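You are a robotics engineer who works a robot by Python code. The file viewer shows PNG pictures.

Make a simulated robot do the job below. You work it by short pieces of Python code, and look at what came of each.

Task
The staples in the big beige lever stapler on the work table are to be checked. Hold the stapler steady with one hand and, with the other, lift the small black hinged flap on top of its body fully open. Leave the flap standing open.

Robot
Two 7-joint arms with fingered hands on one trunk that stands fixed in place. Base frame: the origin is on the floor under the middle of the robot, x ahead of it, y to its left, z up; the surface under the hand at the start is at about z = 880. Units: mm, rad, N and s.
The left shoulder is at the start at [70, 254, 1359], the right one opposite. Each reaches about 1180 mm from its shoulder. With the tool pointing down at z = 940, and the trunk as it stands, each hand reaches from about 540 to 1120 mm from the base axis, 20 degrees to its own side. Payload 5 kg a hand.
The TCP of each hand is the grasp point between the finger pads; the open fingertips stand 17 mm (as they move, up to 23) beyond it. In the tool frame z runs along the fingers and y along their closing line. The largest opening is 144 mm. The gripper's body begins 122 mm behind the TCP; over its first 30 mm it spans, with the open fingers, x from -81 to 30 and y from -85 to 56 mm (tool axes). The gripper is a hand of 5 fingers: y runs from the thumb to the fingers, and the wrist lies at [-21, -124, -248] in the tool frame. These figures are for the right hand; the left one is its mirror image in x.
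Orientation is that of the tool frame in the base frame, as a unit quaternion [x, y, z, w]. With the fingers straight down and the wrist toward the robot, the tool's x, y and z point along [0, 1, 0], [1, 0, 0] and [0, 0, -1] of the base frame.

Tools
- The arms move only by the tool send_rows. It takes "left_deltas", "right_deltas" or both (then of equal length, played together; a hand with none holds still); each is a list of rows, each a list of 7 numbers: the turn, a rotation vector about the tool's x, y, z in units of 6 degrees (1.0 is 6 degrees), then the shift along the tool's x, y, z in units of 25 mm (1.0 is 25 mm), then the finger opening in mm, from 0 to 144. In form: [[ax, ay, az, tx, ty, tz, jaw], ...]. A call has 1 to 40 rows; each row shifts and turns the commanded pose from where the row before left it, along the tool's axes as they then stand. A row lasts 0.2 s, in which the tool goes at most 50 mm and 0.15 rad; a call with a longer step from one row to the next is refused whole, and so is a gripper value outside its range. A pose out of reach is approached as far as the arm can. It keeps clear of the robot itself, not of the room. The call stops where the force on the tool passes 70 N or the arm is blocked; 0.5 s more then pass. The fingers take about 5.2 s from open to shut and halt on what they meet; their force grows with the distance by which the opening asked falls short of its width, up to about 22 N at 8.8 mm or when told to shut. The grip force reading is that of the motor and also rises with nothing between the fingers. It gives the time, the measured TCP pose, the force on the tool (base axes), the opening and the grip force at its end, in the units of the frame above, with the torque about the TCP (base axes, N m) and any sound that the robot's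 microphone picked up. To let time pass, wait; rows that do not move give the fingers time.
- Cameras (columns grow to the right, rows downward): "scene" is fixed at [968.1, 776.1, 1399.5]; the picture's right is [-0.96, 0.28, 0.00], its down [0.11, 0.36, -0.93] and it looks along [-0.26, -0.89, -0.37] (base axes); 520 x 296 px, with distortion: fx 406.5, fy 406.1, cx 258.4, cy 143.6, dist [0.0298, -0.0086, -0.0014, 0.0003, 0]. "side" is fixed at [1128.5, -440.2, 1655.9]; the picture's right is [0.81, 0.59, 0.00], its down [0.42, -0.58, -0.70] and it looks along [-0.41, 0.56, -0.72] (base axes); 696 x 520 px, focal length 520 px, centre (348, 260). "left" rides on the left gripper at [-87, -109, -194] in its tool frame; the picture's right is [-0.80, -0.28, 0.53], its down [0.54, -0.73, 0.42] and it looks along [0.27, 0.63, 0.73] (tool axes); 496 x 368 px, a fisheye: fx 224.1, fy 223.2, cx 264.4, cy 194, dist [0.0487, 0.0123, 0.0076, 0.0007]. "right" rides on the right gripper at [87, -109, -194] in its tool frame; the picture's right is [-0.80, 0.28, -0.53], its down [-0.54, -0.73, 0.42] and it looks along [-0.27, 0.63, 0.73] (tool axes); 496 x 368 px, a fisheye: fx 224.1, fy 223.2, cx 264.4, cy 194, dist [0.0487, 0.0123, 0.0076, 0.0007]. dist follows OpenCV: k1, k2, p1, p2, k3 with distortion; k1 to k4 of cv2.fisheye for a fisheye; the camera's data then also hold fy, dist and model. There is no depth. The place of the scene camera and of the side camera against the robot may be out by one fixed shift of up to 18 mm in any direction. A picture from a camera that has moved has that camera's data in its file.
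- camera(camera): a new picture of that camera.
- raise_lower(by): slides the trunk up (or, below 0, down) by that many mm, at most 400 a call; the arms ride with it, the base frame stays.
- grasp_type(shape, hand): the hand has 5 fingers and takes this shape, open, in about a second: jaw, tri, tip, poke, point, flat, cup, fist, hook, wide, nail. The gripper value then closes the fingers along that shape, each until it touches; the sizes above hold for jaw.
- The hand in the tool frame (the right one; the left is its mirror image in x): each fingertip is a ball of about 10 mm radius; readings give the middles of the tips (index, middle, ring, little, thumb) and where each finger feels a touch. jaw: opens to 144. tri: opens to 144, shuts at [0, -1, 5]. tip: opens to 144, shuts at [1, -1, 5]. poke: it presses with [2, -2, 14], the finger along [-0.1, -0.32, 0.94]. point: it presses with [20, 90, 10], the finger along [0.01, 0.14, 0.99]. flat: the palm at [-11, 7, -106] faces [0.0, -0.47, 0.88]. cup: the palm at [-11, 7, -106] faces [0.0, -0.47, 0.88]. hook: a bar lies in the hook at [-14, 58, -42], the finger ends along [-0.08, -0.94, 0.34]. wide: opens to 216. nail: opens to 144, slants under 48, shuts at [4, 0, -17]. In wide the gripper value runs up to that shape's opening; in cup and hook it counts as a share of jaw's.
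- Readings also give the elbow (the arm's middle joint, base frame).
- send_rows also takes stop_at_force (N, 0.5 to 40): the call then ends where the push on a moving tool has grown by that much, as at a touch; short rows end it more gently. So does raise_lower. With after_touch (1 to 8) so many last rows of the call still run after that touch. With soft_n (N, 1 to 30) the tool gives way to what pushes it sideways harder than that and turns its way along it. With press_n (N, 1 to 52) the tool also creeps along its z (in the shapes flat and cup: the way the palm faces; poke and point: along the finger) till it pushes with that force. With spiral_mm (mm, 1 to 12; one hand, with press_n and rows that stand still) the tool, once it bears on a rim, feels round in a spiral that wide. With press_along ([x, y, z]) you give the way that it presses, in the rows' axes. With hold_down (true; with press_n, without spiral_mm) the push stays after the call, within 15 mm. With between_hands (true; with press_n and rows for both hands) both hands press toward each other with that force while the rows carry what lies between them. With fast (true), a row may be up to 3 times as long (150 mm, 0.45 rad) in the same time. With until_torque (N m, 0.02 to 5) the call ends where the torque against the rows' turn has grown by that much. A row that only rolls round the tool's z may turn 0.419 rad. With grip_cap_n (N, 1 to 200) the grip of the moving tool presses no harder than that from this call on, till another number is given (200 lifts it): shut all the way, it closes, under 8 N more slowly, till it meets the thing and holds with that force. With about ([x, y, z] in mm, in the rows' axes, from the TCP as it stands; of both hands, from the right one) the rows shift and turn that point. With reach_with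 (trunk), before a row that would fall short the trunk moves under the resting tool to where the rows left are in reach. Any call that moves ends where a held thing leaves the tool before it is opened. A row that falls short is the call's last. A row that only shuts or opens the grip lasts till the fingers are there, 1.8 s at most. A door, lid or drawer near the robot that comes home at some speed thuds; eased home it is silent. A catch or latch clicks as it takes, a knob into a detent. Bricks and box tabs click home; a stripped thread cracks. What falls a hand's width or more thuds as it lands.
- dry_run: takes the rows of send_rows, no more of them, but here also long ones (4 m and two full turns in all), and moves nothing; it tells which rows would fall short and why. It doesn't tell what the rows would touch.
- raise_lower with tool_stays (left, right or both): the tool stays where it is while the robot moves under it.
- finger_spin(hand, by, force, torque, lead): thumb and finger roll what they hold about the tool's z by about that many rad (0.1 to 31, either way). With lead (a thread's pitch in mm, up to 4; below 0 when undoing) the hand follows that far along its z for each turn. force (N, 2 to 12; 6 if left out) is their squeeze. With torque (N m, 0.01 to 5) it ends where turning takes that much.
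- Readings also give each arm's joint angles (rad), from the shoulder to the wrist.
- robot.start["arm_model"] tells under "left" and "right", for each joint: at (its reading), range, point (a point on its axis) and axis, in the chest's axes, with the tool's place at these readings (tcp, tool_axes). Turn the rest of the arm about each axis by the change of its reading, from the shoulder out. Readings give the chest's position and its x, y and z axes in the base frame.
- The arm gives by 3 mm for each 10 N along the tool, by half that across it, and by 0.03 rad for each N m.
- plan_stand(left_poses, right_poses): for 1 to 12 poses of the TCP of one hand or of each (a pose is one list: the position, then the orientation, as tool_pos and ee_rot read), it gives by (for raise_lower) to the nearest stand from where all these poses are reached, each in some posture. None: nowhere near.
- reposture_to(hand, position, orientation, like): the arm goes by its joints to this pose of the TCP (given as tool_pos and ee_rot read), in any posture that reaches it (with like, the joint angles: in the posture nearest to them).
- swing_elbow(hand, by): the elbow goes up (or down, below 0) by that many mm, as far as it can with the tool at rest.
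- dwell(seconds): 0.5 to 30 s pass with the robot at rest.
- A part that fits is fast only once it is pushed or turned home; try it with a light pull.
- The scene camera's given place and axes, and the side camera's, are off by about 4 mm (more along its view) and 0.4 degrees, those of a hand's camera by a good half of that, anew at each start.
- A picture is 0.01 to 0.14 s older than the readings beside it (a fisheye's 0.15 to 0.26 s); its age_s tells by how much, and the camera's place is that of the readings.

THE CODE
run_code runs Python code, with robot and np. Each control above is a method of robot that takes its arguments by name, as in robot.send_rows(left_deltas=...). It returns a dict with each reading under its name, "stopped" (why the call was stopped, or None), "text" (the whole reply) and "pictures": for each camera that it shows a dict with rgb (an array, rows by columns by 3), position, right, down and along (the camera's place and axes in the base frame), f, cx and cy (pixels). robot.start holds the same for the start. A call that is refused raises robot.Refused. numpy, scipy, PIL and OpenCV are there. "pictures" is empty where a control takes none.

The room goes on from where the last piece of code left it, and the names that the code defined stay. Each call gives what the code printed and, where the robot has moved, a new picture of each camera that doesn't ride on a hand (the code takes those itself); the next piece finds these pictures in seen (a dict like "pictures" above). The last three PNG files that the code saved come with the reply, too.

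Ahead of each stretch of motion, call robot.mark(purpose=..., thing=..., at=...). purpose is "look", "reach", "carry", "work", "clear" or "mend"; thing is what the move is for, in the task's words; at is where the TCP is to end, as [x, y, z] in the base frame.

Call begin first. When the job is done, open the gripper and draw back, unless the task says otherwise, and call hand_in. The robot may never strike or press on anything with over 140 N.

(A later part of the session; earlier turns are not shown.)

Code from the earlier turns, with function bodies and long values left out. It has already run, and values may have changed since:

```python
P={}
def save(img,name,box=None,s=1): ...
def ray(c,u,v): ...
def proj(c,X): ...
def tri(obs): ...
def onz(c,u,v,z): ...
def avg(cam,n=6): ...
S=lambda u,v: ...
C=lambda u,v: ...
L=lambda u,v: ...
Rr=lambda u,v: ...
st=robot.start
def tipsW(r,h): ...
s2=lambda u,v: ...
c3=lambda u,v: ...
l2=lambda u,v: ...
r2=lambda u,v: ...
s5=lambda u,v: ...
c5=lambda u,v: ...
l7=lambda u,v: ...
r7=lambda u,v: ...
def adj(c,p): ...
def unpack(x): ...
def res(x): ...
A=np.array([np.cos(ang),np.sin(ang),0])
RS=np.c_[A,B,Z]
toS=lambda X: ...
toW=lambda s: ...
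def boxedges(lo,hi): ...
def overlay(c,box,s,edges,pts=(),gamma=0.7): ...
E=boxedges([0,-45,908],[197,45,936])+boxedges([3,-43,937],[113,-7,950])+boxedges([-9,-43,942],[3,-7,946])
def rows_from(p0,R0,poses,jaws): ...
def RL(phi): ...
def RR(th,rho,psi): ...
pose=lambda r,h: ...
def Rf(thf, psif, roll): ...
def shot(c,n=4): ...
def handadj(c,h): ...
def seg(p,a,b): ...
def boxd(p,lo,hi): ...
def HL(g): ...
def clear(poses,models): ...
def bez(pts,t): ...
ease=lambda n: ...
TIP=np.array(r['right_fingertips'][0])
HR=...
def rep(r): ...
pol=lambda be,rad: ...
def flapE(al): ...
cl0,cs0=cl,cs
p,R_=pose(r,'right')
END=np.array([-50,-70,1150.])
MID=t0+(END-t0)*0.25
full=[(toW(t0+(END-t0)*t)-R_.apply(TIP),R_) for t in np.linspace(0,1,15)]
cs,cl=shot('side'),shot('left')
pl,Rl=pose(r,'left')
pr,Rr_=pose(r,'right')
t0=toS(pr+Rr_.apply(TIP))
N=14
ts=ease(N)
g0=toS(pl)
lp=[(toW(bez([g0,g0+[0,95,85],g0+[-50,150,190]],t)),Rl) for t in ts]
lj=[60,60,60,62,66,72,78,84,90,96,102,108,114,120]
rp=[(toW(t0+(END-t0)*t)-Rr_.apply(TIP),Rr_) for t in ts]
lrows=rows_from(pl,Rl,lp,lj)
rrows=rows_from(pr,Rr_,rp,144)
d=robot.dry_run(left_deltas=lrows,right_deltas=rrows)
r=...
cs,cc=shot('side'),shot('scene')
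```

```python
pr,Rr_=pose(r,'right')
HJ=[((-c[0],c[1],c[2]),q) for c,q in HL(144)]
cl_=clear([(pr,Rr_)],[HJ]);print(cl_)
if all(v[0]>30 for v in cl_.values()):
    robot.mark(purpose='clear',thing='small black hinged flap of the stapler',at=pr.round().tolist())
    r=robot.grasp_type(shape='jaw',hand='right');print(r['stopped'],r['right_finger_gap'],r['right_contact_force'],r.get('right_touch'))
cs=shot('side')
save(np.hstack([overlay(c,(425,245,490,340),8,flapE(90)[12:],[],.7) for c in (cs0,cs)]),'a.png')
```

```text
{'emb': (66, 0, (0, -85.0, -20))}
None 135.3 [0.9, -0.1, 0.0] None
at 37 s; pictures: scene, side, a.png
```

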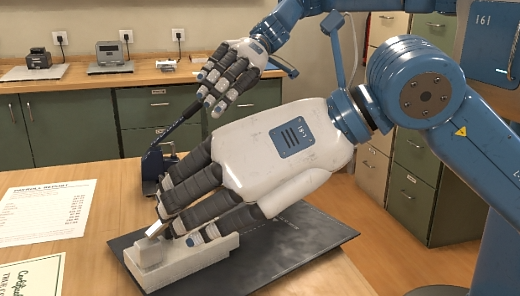

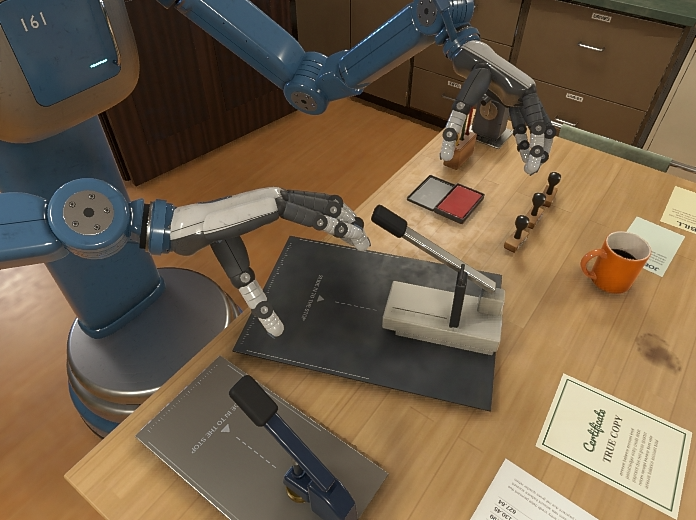

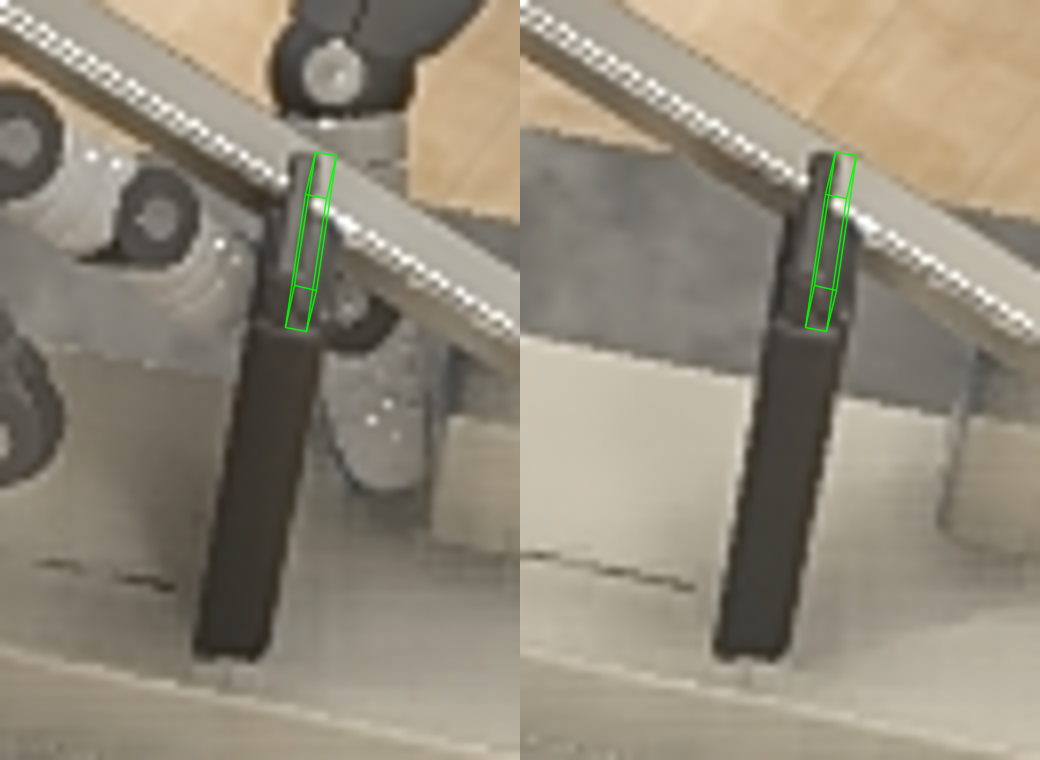

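Request:
hand_in()

```text
Handed in.
```

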